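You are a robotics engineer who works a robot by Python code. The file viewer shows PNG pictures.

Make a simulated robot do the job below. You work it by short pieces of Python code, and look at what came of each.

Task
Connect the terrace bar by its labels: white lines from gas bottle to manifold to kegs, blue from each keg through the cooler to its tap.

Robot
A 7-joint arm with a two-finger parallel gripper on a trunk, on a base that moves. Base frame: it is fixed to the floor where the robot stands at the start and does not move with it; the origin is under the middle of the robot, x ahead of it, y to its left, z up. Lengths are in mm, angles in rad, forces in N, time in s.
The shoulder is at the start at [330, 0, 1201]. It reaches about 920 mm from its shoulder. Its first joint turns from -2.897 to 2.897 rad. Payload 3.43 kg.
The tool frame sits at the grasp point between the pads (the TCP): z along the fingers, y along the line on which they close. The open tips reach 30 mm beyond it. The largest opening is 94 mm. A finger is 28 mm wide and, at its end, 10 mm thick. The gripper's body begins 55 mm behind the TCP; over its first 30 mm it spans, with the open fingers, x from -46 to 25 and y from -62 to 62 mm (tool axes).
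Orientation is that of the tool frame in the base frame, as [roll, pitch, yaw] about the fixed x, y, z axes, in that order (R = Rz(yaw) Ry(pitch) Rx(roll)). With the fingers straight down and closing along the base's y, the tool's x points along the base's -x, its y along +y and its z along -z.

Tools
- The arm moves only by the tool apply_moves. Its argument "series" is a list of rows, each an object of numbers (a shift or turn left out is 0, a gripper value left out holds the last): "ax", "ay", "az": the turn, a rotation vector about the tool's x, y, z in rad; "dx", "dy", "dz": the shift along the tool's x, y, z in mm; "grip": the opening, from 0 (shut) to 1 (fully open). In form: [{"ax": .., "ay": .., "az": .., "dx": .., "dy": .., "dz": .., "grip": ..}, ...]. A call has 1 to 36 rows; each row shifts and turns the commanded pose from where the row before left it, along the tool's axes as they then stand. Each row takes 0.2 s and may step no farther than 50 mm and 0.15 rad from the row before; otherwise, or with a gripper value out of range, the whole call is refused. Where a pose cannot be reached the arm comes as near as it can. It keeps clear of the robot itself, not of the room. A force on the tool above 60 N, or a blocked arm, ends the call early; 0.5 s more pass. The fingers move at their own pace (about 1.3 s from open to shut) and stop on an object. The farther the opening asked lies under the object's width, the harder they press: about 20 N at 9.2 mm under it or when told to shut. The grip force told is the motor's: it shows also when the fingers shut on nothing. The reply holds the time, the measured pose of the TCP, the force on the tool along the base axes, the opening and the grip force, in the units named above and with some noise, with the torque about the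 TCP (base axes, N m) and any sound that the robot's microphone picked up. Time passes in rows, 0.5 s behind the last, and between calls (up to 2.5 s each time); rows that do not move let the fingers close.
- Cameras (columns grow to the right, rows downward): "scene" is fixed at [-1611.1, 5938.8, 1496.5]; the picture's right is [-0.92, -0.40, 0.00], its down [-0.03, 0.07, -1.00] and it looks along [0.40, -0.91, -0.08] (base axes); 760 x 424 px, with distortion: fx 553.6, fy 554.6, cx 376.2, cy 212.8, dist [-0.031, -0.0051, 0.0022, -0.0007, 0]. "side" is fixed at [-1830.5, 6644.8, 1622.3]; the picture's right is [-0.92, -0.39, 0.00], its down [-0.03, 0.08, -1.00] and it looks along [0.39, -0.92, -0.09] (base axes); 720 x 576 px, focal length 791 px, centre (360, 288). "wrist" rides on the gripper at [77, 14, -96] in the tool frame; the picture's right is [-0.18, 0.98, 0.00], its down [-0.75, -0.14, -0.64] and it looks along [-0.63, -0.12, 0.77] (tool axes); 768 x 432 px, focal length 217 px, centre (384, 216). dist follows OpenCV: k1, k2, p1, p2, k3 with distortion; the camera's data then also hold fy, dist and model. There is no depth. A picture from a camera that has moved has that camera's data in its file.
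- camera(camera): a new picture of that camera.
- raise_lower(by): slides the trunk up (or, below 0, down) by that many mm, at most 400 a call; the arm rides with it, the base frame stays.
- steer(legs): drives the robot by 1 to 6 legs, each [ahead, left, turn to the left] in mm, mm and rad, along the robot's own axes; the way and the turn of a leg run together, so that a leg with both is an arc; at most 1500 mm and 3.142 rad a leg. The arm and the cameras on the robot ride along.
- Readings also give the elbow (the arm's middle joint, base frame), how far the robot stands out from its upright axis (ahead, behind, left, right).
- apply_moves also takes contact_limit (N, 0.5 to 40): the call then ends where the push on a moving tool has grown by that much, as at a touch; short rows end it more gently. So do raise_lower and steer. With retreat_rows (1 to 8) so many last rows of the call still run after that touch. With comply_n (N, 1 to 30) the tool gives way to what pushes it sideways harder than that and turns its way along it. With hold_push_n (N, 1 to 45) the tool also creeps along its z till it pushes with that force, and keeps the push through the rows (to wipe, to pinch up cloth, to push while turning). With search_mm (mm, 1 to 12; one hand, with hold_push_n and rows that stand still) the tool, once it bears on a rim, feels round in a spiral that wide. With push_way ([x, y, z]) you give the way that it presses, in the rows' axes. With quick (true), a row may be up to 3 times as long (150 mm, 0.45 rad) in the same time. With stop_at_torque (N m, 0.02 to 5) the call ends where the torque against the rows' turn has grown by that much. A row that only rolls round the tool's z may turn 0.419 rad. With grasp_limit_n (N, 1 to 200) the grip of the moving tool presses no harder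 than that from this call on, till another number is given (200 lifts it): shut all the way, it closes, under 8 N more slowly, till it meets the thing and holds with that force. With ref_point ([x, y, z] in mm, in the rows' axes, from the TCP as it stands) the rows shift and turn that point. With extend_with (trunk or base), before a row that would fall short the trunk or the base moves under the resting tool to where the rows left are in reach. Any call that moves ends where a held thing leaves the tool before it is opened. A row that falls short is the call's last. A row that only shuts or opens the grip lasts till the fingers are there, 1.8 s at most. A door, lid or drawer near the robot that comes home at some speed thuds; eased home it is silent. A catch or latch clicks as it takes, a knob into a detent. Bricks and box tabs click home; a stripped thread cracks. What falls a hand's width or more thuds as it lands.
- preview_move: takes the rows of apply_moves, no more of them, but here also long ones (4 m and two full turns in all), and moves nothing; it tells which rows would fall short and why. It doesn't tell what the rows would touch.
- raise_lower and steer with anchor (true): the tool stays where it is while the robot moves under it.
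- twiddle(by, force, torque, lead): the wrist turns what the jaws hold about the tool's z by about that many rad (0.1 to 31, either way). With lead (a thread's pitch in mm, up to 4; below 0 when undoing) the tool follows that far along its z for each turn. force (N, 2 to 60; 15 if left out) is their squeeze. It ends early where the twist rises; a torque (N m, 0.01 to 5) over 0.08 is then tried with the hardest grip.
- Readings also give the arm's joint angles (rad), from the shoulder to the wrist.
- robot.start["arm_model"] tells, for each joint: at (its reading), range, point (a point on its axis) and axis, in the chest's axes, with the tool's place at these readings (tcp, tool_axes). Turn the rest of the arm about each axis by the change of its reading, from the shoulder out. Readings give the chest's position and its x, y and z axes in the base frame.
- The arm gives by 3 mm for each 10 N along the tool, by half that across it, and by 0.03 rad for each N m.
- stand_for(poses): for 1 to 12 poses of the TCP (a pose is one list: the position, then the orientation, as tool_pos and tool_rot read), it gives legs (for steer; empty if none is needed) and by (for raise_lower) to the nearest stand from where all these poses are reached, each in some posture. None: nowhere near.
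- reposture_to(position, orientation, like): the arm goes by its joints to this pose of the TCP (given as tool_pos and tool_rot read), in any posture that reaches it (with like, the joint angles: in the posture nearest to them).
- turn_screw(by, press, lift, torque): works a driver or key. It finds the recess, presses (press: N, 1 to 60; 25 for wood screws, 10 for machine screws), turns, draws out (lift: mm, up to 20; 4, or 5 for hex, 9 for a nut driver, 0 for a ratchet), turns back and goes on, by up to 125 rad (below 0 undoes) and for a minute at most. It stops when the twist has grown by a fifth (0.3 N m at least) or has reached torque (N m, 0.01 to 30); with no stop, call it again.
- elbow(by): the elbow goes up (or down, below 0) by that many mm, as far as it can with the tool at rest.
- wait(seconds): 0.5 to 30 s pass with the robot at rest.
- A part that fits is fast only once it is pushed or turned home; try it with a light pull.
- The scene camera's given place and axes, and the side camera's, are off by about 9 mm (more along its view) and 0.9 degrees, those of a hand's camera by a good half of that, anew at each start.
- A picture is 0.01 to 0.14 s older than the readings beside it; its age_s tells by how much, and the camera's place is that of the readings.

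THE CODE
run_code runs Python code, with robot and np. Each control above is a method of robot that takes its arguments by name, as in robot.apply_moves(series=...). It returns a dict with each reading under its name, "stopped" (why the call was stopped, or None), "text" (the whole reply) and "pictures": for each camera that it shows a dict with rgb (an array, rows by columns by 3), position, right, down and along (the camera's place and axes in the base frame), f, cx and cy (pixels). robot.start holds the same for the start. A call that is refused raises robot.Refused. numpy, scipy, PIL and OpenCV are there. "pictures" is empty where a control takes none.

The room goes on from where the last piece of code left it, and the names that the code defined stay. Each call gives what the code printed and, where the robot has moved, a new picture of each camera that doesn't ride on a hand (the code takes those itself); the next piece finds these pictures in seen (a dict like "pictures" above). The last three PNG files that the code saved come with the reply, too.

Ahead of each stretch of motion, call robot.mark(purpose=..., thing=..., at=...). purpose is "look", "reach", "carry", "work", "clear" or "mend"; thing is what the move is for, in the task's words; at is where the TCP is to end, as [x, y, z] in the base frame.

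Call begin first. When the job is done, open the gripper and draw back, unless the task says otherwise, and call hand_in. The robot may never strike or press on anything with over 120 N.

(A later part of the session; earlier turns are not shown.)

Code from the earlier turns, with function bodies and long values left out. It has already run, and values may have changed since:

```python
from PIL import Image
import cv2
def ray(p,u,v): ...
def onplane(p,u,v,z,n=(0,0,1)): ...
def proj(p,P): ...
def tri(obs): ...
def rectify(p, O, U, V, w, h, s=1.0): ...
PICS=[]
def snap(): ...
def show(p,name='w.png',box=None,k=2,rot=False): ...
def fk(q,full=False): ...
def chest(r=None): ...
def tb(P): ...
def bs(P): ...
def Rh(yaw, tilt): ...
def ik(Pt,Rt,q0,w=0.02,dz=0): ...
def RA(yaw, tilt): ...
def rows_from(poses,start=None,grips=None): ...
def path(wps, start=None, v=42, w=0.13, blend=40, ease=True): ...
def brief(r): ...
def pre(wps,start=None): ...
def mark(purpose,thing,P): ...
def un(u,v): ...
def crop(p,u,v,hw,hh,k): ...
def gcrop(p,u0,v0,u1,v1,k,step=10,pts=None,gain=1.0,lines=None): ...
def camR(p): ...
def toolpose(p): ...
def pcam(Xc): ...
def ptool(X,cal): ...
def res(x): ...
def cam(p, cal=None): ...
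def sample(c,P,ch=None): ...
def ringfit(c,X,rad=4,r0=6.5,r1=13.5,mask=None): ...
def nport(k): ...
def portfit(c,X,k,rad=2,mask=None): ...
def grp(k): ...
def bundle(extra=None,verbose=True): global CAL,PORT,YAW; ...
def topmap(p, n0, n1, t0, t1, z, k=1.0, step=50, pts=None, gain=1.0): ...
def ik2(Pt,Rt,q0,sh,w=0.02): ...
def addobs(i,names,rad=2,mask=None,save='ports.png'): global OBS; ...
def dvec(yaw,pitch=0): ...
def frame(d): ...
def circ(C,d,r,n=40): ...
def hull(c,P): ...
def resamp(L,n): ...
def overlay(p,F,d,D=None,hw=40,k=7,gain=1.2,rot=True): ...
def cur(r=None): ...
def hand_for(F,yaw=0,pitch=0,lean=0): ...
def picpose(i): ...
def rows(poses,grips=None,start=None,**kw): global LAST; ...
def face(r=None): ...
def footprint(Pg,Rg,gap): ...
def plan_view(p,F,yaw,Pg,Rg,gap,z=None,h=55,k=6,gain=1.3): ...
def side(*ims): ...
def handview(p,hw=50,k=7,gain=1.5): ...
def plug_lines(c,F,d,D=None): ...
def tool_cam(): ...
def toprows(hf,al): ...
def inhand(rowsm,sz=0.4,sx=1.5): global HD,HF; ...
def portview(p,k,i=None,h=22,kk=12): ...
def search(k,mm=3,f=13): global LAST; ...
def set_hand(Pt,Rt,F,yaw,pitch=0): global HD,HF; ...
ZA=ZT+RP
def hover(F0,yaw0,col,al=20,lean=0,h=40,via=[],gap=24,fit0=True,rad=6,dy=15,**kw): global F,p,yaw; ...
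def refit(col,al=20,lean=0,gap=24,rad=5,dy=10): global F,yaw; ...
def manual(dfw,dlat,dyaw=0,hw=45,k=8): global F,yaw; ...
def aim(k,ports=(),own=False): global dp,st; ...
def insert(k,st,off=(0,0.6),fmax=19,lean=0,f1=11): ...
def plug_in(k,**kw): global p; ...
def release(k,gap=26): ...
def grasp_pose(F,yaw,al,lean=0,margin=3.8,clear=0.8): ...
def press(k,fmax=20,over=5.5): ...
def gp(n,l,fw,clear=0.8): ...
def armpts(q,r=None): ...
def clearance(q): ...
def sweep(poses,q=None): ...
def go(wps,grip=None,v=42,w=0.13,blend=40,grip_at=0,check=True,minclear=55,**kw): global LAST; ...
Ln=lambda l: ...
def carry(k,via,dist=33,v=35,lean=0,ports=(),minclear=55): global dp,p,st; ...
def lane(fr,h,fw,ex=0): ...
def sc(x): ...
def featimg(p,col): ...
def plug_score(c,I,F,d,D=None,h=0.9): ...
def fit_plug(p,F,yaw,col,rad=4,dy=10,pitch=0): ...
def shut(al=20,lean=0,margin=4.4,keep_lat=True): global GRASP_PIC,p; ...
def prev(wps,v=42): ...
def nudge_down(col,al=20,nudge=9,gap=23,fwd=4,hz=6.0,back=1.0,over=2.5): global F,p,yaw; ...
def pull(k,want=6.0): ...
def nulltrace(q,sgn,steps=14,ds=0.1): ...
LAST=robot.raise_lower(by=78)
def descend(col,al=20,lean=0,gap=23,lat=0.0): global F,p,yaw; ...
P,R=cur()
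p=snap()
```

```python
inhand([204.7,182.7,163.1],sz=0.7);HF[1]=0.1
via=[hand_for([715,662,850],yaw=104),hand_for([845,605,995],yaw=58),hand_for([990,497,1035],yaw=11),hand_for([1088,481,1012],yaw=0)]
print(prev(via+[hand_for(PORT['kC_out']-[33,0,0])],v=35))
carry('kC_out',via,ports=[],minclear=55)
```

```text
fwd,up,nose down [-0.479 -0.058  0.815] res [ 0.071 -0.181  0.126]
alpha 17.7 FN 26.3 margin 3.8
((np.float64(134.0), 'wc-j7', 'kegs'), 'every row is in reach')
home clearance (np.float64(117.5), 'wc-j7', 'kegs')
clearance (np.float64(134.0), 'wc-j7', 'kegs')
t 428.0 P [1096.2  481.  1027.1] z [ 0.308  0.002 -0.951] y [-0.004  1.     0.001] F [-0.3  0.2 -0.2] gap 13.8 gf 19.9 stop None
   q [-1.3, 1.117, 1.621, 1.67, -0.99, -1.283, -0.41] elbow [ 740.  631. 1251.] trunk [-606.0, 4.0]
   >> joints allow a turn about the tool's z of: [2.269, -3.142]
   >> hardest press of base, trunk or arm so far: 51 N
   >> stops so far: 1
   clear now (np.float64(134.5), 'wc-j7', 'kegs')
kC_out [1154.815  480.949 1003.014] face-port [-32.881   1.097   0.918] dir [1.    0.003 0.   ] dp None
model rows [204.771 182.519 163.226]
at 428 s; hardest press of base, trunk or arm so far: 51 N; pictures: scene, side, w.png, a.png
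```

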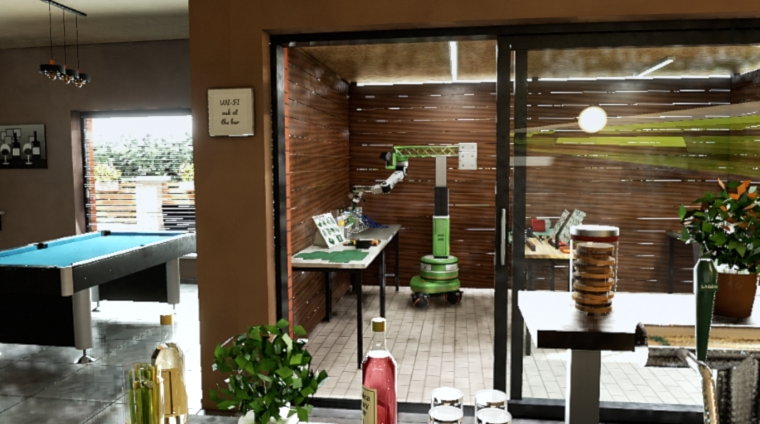

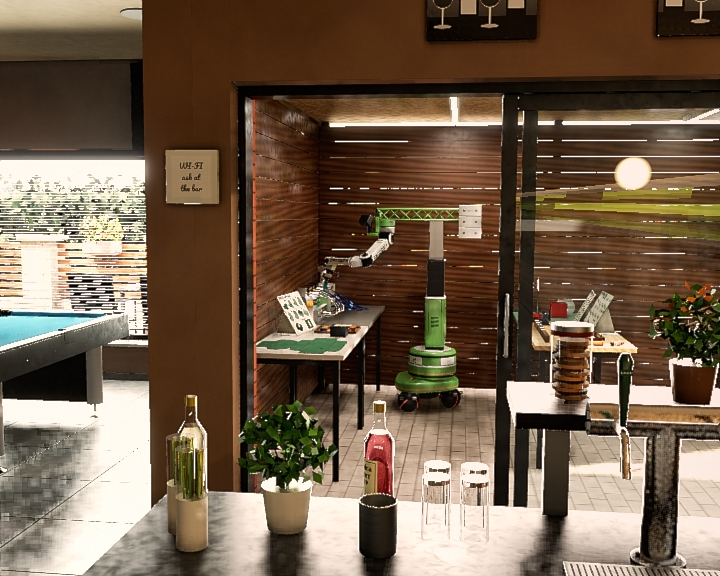

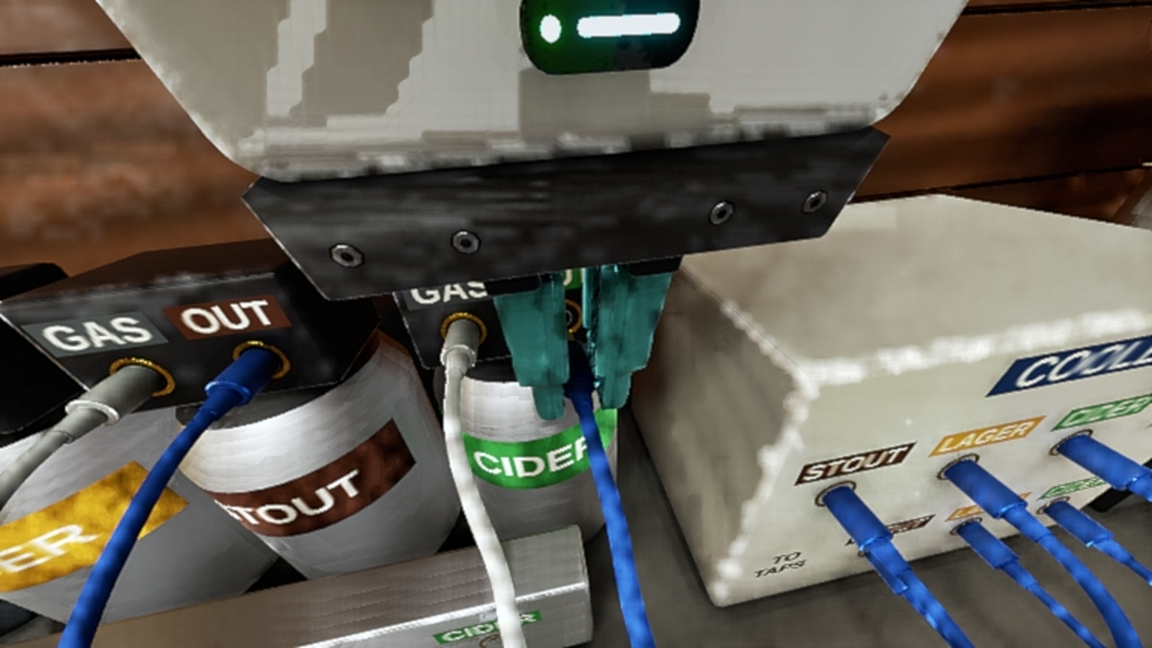

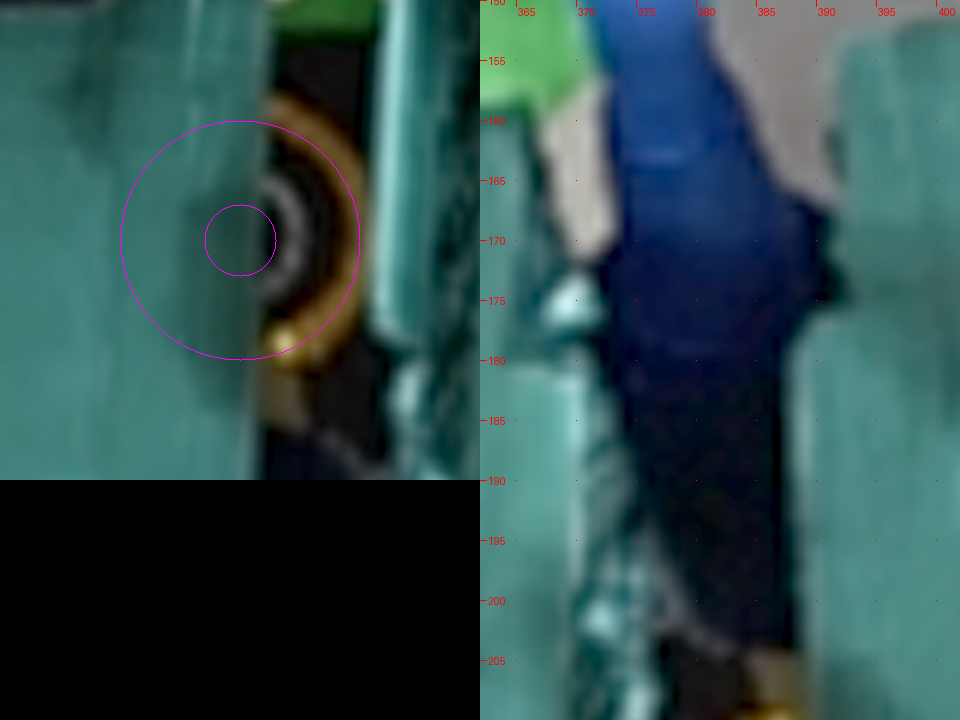

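```python
plug_in('kC_out',off=(0.4,1.0))
```

```text
t 430.8 P [1122.   480.3 1027.4] z [ 0.296  0.002 -0.955] y [-0.001  1.     0.002] F [-10.4  -1.3  -0.3] gap 13.7 gf 20.4 stop None
   q [-1.22, 1.121, 1.578, 1.566, -1.011, -1.283, -0.375] elbow [ 767.  623. 1250.] trunk [-606.0, 4.0]
   >> joints allow a turn about the tool's z of: [2.793, -3.142]
   >> hardest press of base, trunk or arm so far: 51 N
   >> stops so far: 1
stage 1: face [-6.7 -0.5  0. ]
t 432.7 P [1127.4  481.2 1028.3] z [ 0.296  0.002 -0.955] y [0.001 1.    0.002] F [-3.1  0.4  1.4] gap 13.7 gf 19.9 stop stopped in row 7: the force on the tool changed by as much as was asked; the commanded pose now lies on the row's line, as far along as the tool got
   q [-1.206, 1.121, 1.569, 1.548, -1.011, -1.283, -0.367] elbow [ 767.  621. 1253.] trunk [-607.0, 3.0]
   >> joints allow a turn about the tool's z of: [2.967, -3.142]
   >> heard: snap
   >> hardest press of base, trunk or arm so far: 51 N
   >> stops so far: 1
   >> stopped in row 7: the force on the tool changed by as much as was asked; the commanded pose now lies on the row's line, as far along as the tool got
stage 2: face [-1.3  0.4  1. ]
t 433.5 P [1125.9  480.8 1028.4] z [ 0.315  0.006 -0.949] y [0.001 1.    0.006] F [ 9.3  1.7 -2.1] gap 13.7 gf 20.0 stop None
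   q [-1.22, 1.115, 1.573, 1.567, -0.993, -1.271, -0.375] elbow [ 765.  622. 1248.] trunk [-607.0, 3.0]
   >> mean force: [8.37, 3.7, -1.19]
   >> joints allow a turn about the tool's z of: [2.793, -3.142]
   >> hardest press of base, trunk or arm so far: 51 N
   >> stops so far: 1
pull 9.1 face [-2.4  0.   1.6]
OK [-0.21   0.251  1.441]
at 434 s; hardest press of base, trunk or arm so far: 51 N; pictures: scene, side, b.png
```

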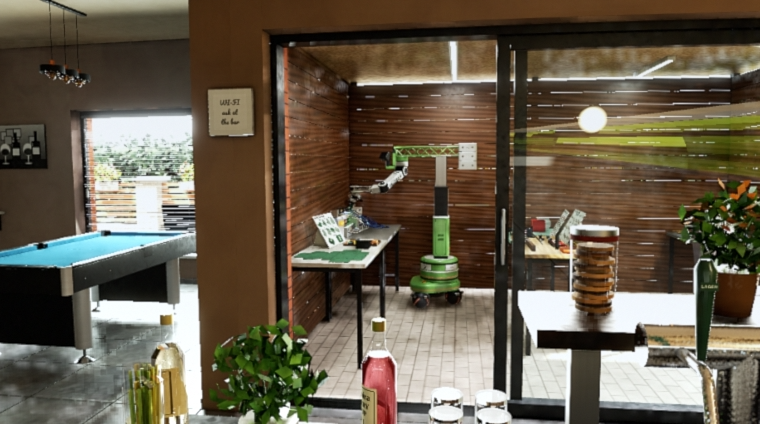

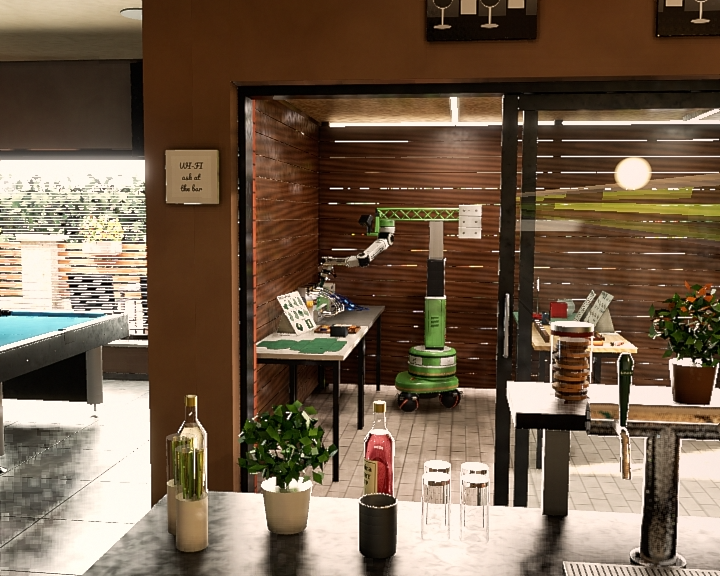

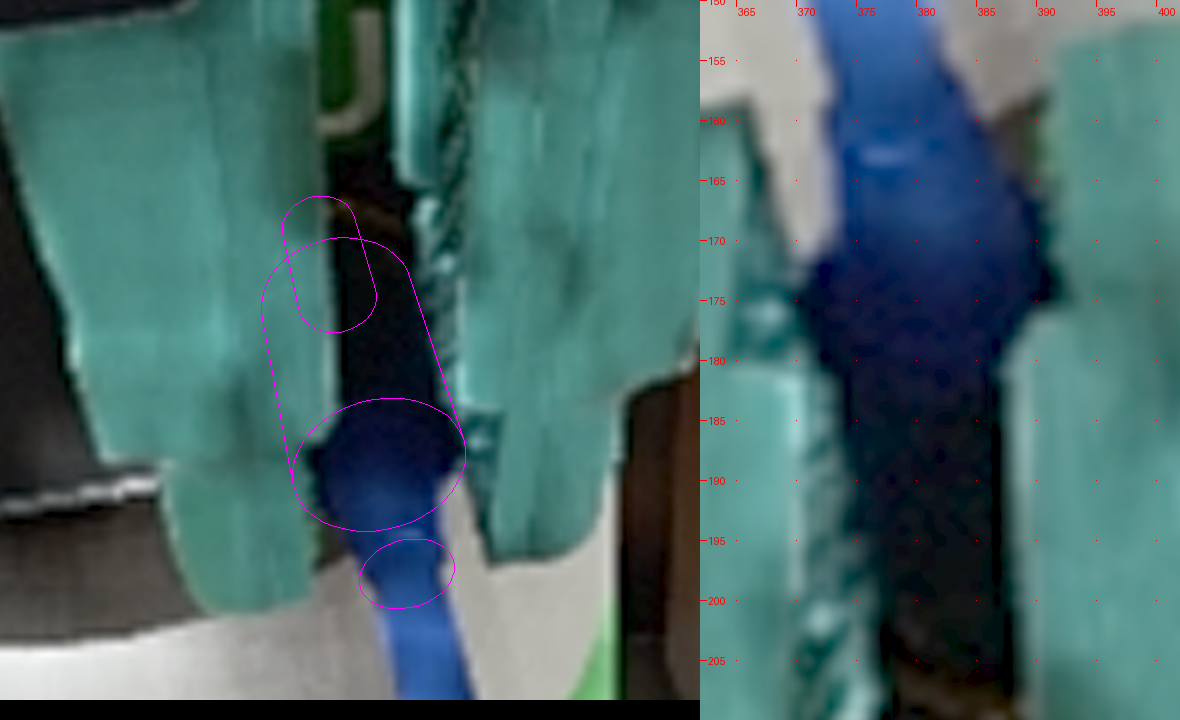

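```python
release('kC_out');P,R=cur()
best=None
for tgt,tl in [((890,480,1075),52),((915,490,1075),52),((935,500,1075),50),((960,500,1085),48)]:
    w=[(P+[-20,0,58],R),(np.array(tgt,float),RA(-8,tl))];c_,t_=prev(w);print(tgt,c_,t_[:120])
    if best is None and 'every row is in reach' in t_: best=w
mark('clear','finished bar',best[-1][0])
go(best,grip=1.0,grip_at=4,minclear=55)
p=snap();show(p,rot=True,k=2)
```

```text
t 434.5 P [1126.3  480.5 1028. ] z [ 0.305  0.004 -0.952] y [0.002 1.    0.004] F [0.4 0.2 0.2] gap 25.8 gf 0.1 stop None
   q [-1.215, 1.115, 1.573, 1.559, -0.998, -1.276, -0.372] elbow [ 764.  623. 1250.] trunk [-607.0, 3.0]
   >> joints allow a turn about the tool's z of: [2.967, -3.142]
   >> hardest press of base, trunk or arm so far: 51 N
   >> stops so far: 1
(890, 480, 1075) (np.float64(129.6), 'wc-j7', 'kegs') every row is in reach
(915, 490, 1075) (np.float64(128.6), 'wc-j7', 'kegs') every row is in reach
(935, 500, 1075) (np.float64(130.6), 'wc-j7', 'kegs') every row is in reach
(960, 500, 1085) (np.float64(129.6), 'wc-j7', 'kegs') every row is in reach
clearance (np.float64(129.6), 'wc-j7', 'kegs')
t 436.7 P [ 891.5  480.1 1074.3] z [ 0.781 -0.113 -0.615] y [ 0.14   0.99  -0.003] F [-0.5  0.4  0.1] gap 93.9 gf 0.1 stop None
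   q [-2.281, 1.199, 2.115, 2.344, -0.833, -0.572, -0.124] elbow [ 417.  605. 1257.] trunk [-607.0, 3.0]
   >> joints allow a turn about the tool's z of: [2.793, -3.491]
   >> hardest press of base, trunk or arm so far: 51 N
   >> stops so far: 1
   clear now (np.float64(337.1), 'wc-j7', 'cooler')
at 437 s; hardest press of base, trunk or arm so far: 51 N; pictures: scene, side, w.png
```

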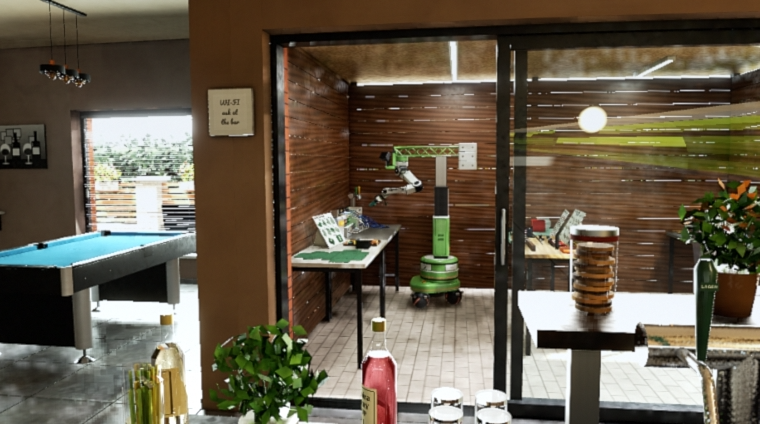

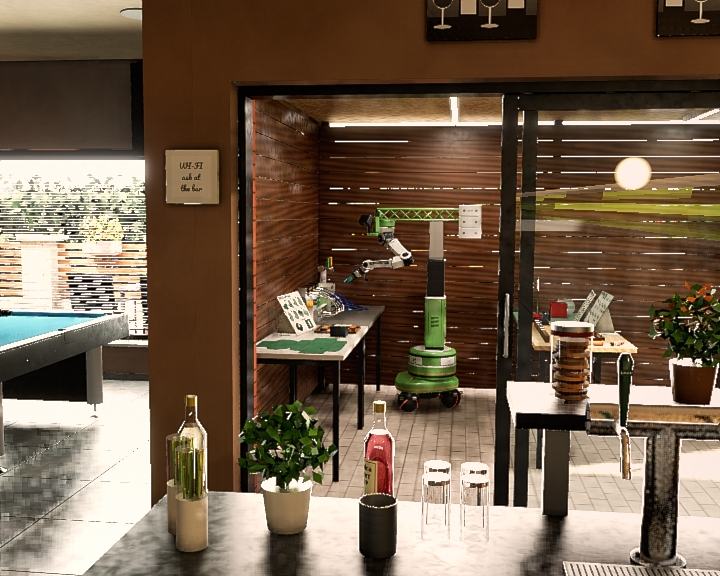

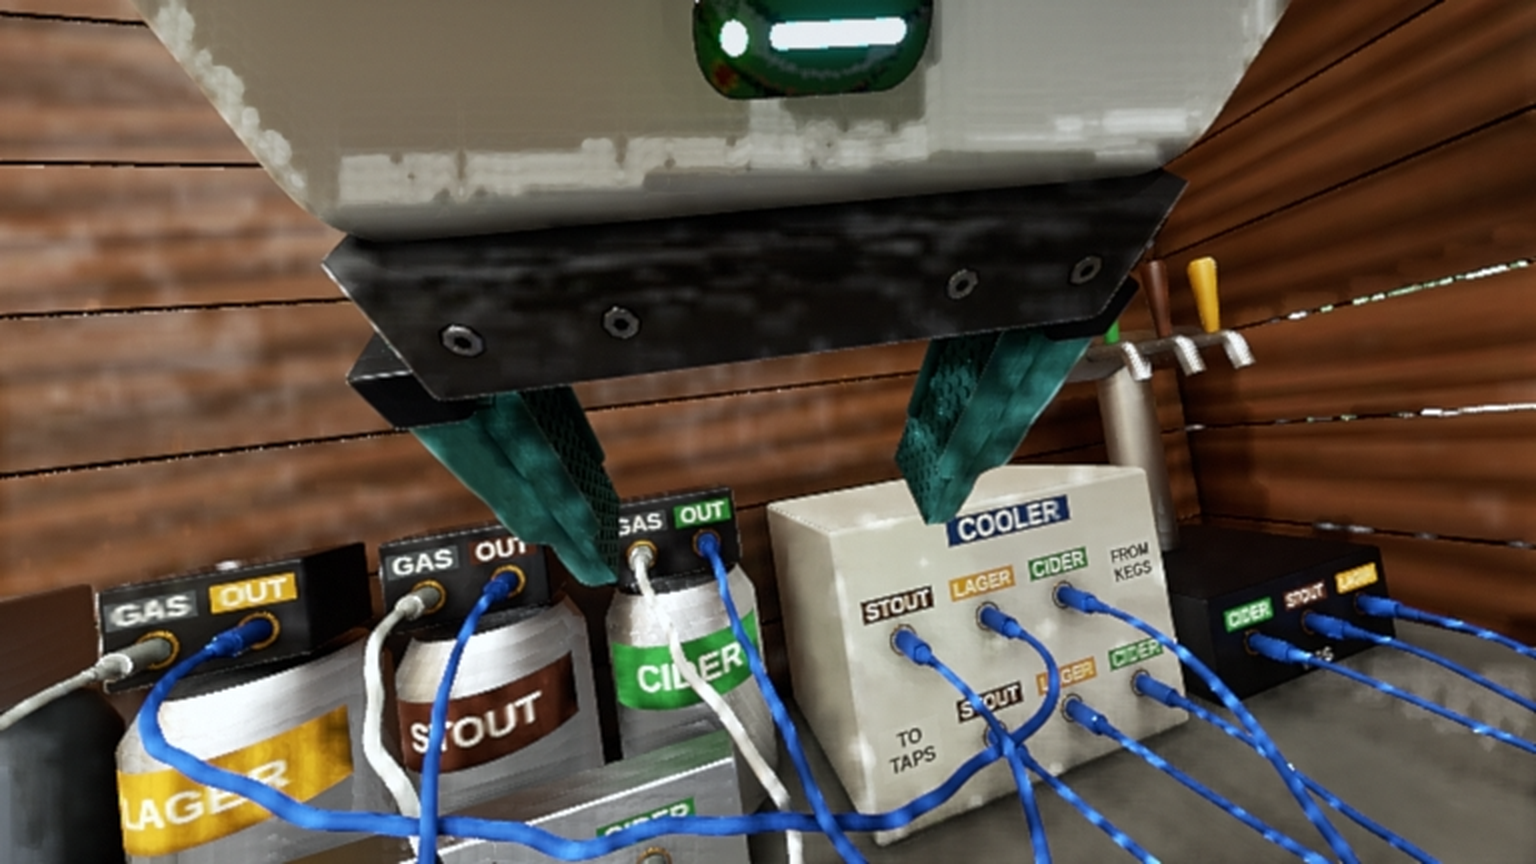

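```python
def inview(q,k):
    c=cam(q);X=PORT[k]+[-15,0,0];dv=X-c['position']
    if dv@c['along']<50: return None
    u,v=proj(c,X)[0]
    if not(12<u<756 and 6<v<225): return None
    if 330<u<440 and v>140 and i_!=len(PICS)-1: return None
    return np.linalg.norm(dv)
tiles=[]
order=['bottle','m_in','m_L','kL_gas','m_S','kS_gas','m_C','kC_gas','kL_out','cin_L','kS_out','cin_S','kC_out','cin_C','cout_L','t_L','cout_S','t_S','cout_C','t_C']
for k in order:
    for i_ in range(len(PICS)-1,0,-1):
        dd=inview(PICS[i_],k)
        if dd and dd<(520 if not k.startswith('t_') else 480) and not (k=='cout_S' and i_>=len(PICS)-3): break
    a=overlay(PICS[i_],PORT[k],np.array([1.,0,0]),None,24,6,1.4);a=cv2.resize(a,(288,288))
    cv2.putText(a,'%s #%d/%d'%(k,i_,len(PICS)-1),(4,18),0,0.6,(255,0,0),2);tiles.append(a)
Image.fromarray(np.vstack([np.hstack(tiles[i:i+5]) for i in range(0,20,5)])).save('a.png')
```

```text
at 437 s; hardest press of base, trunk or arm so far: 51 N; pictures: a.png
```

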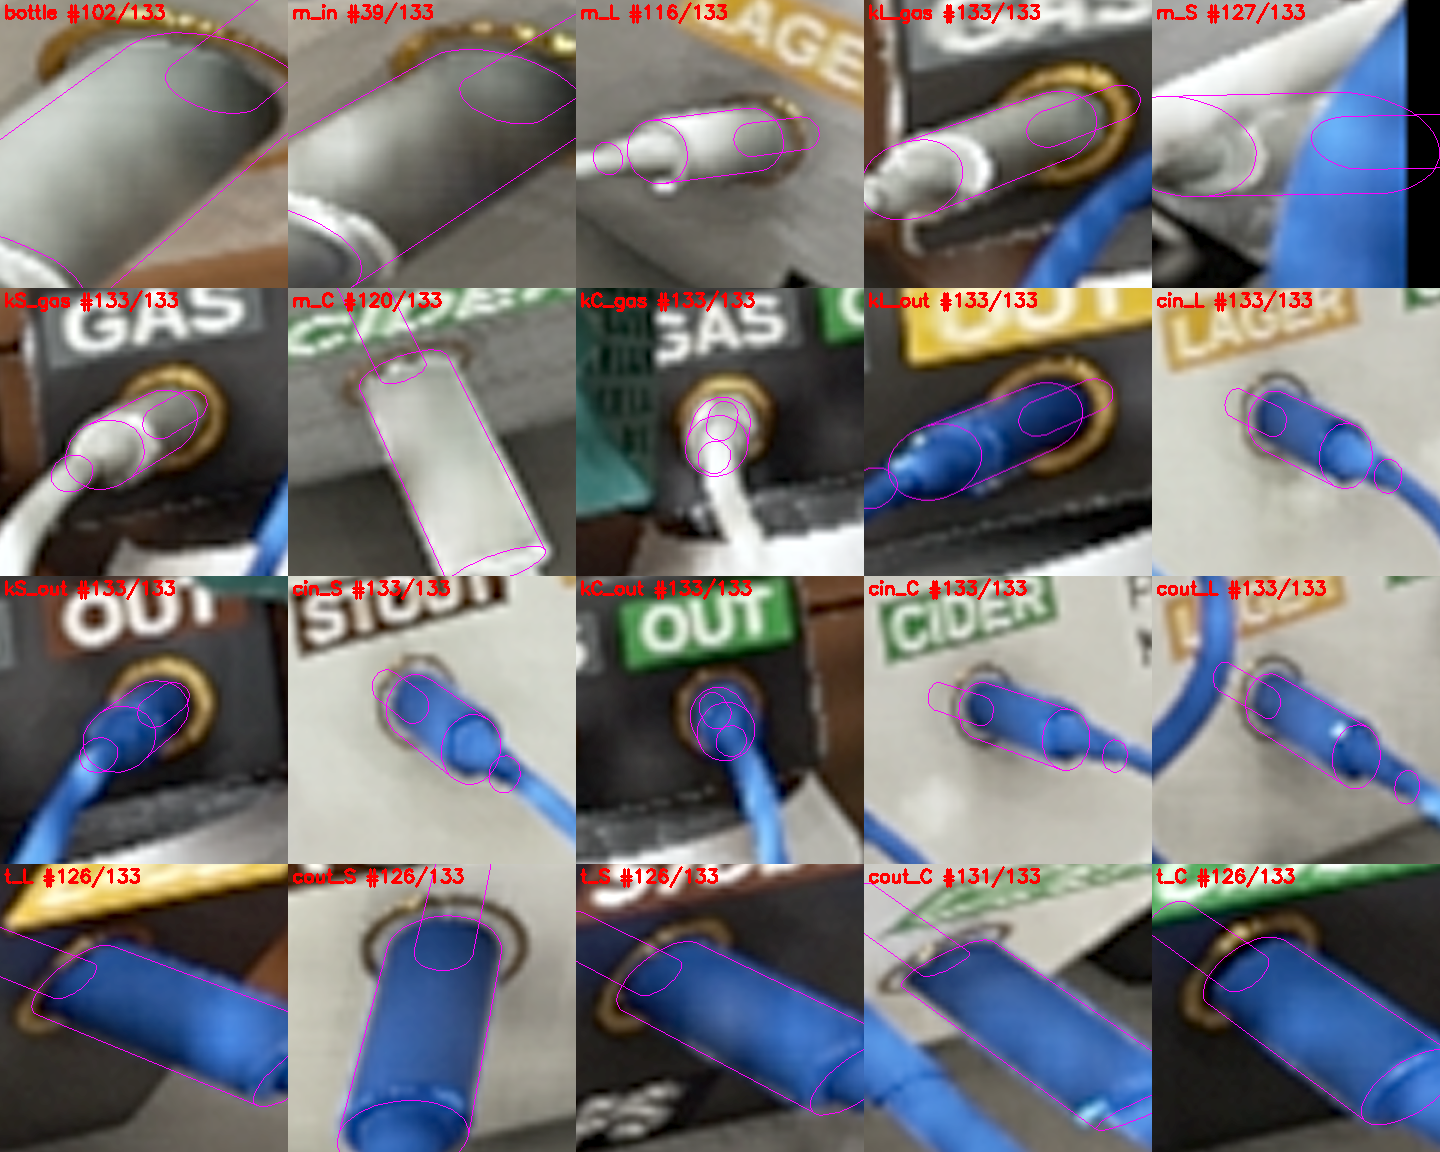

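```python
tiles=[]
for i_,k in [(133,'m_C'),(131,'m_C'),(132,'m_C'),(127,'m_in'),(128,'m_in'),(127,'bottle'),(127,'m_L'),(116,'m_S')]:
    a=overlay(PICS[i_],PORT[k],np.array([1.,0,0]),None,24,6,1.4);a=cv2.resize(a,(330,330))
    cv2.putText(a,'%s #%d'%(k,i_),(4,18),0,0.6,(255,0,0),2);tiles.append(a)
Image.fromarray(np.vstack([np.hstack(tiles[i:i+4]) for i in (0,4)])).save('a.png')
s=robot.camera(camera='side')['pictures']['side']['rgb']
Image.fromarray(s[190:400,240:480]).resize((1200,1050),Image.LANCZOS).save('b.png')
print(tb(LAST['ft_force']),LAST['finger_gap'])
```

```text
[-0.498  0.449  0.1  ] 93.9
at 437 s; hardest press of base, trunk or arm so far: 51 N; pictures: a.png, b.png
```

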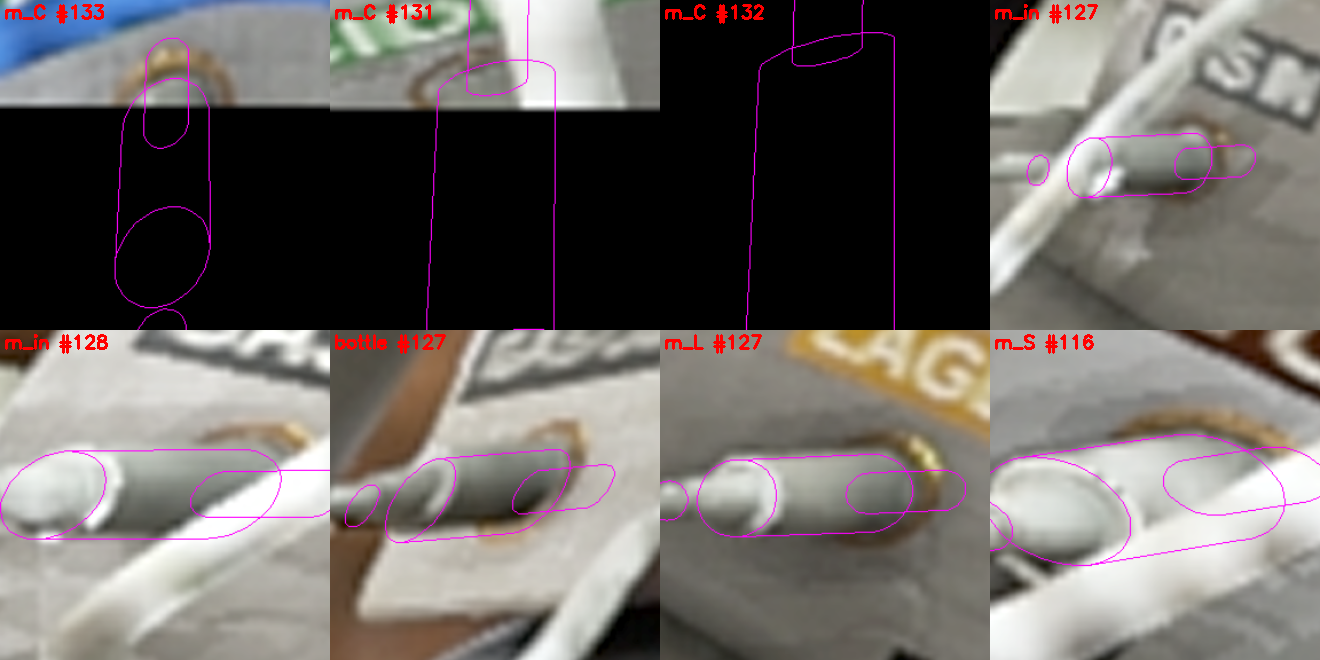

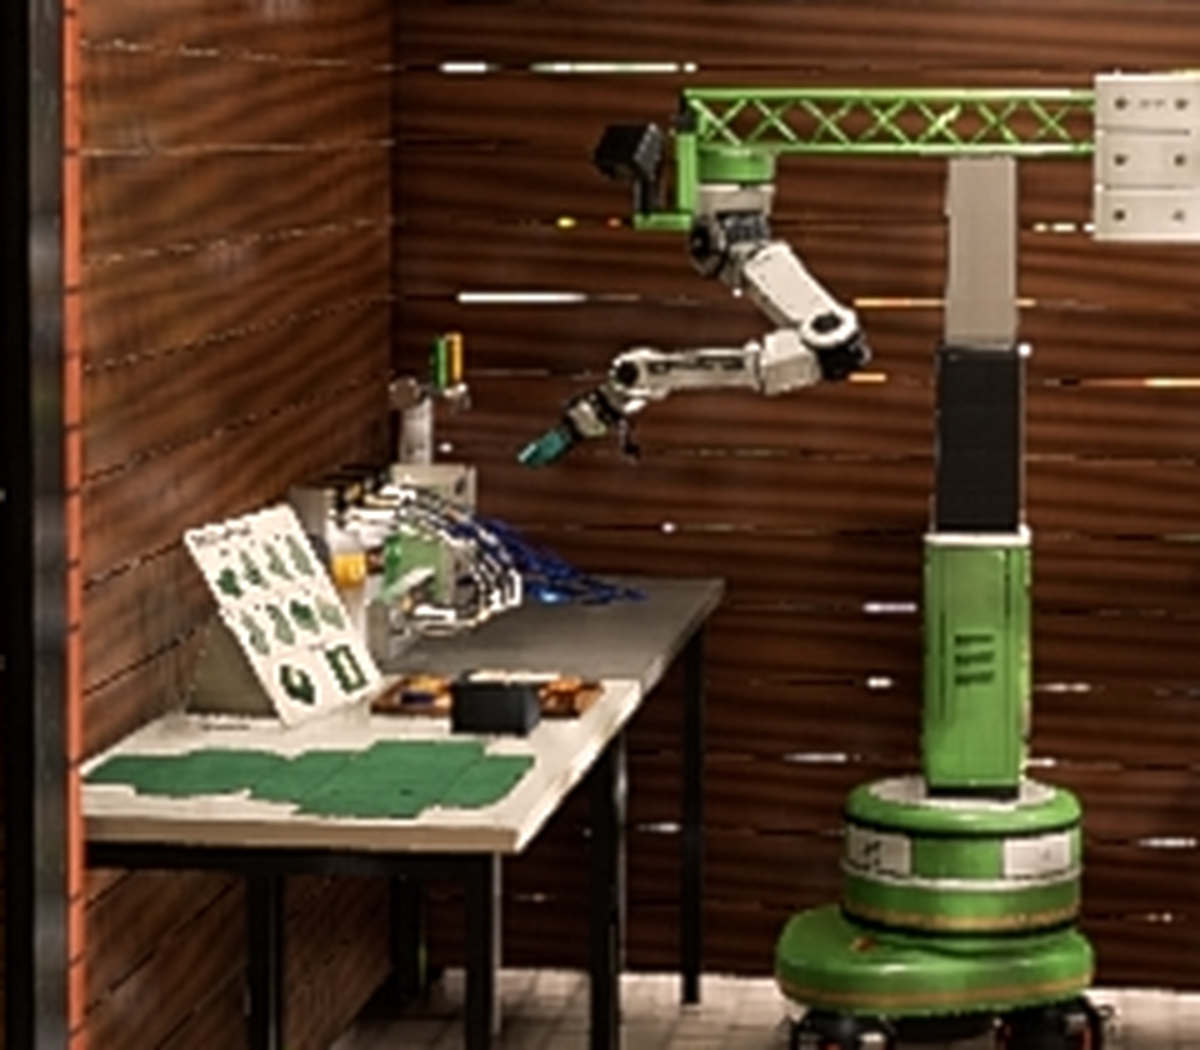

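Request:
hand_in()

```text
Handed in.
```

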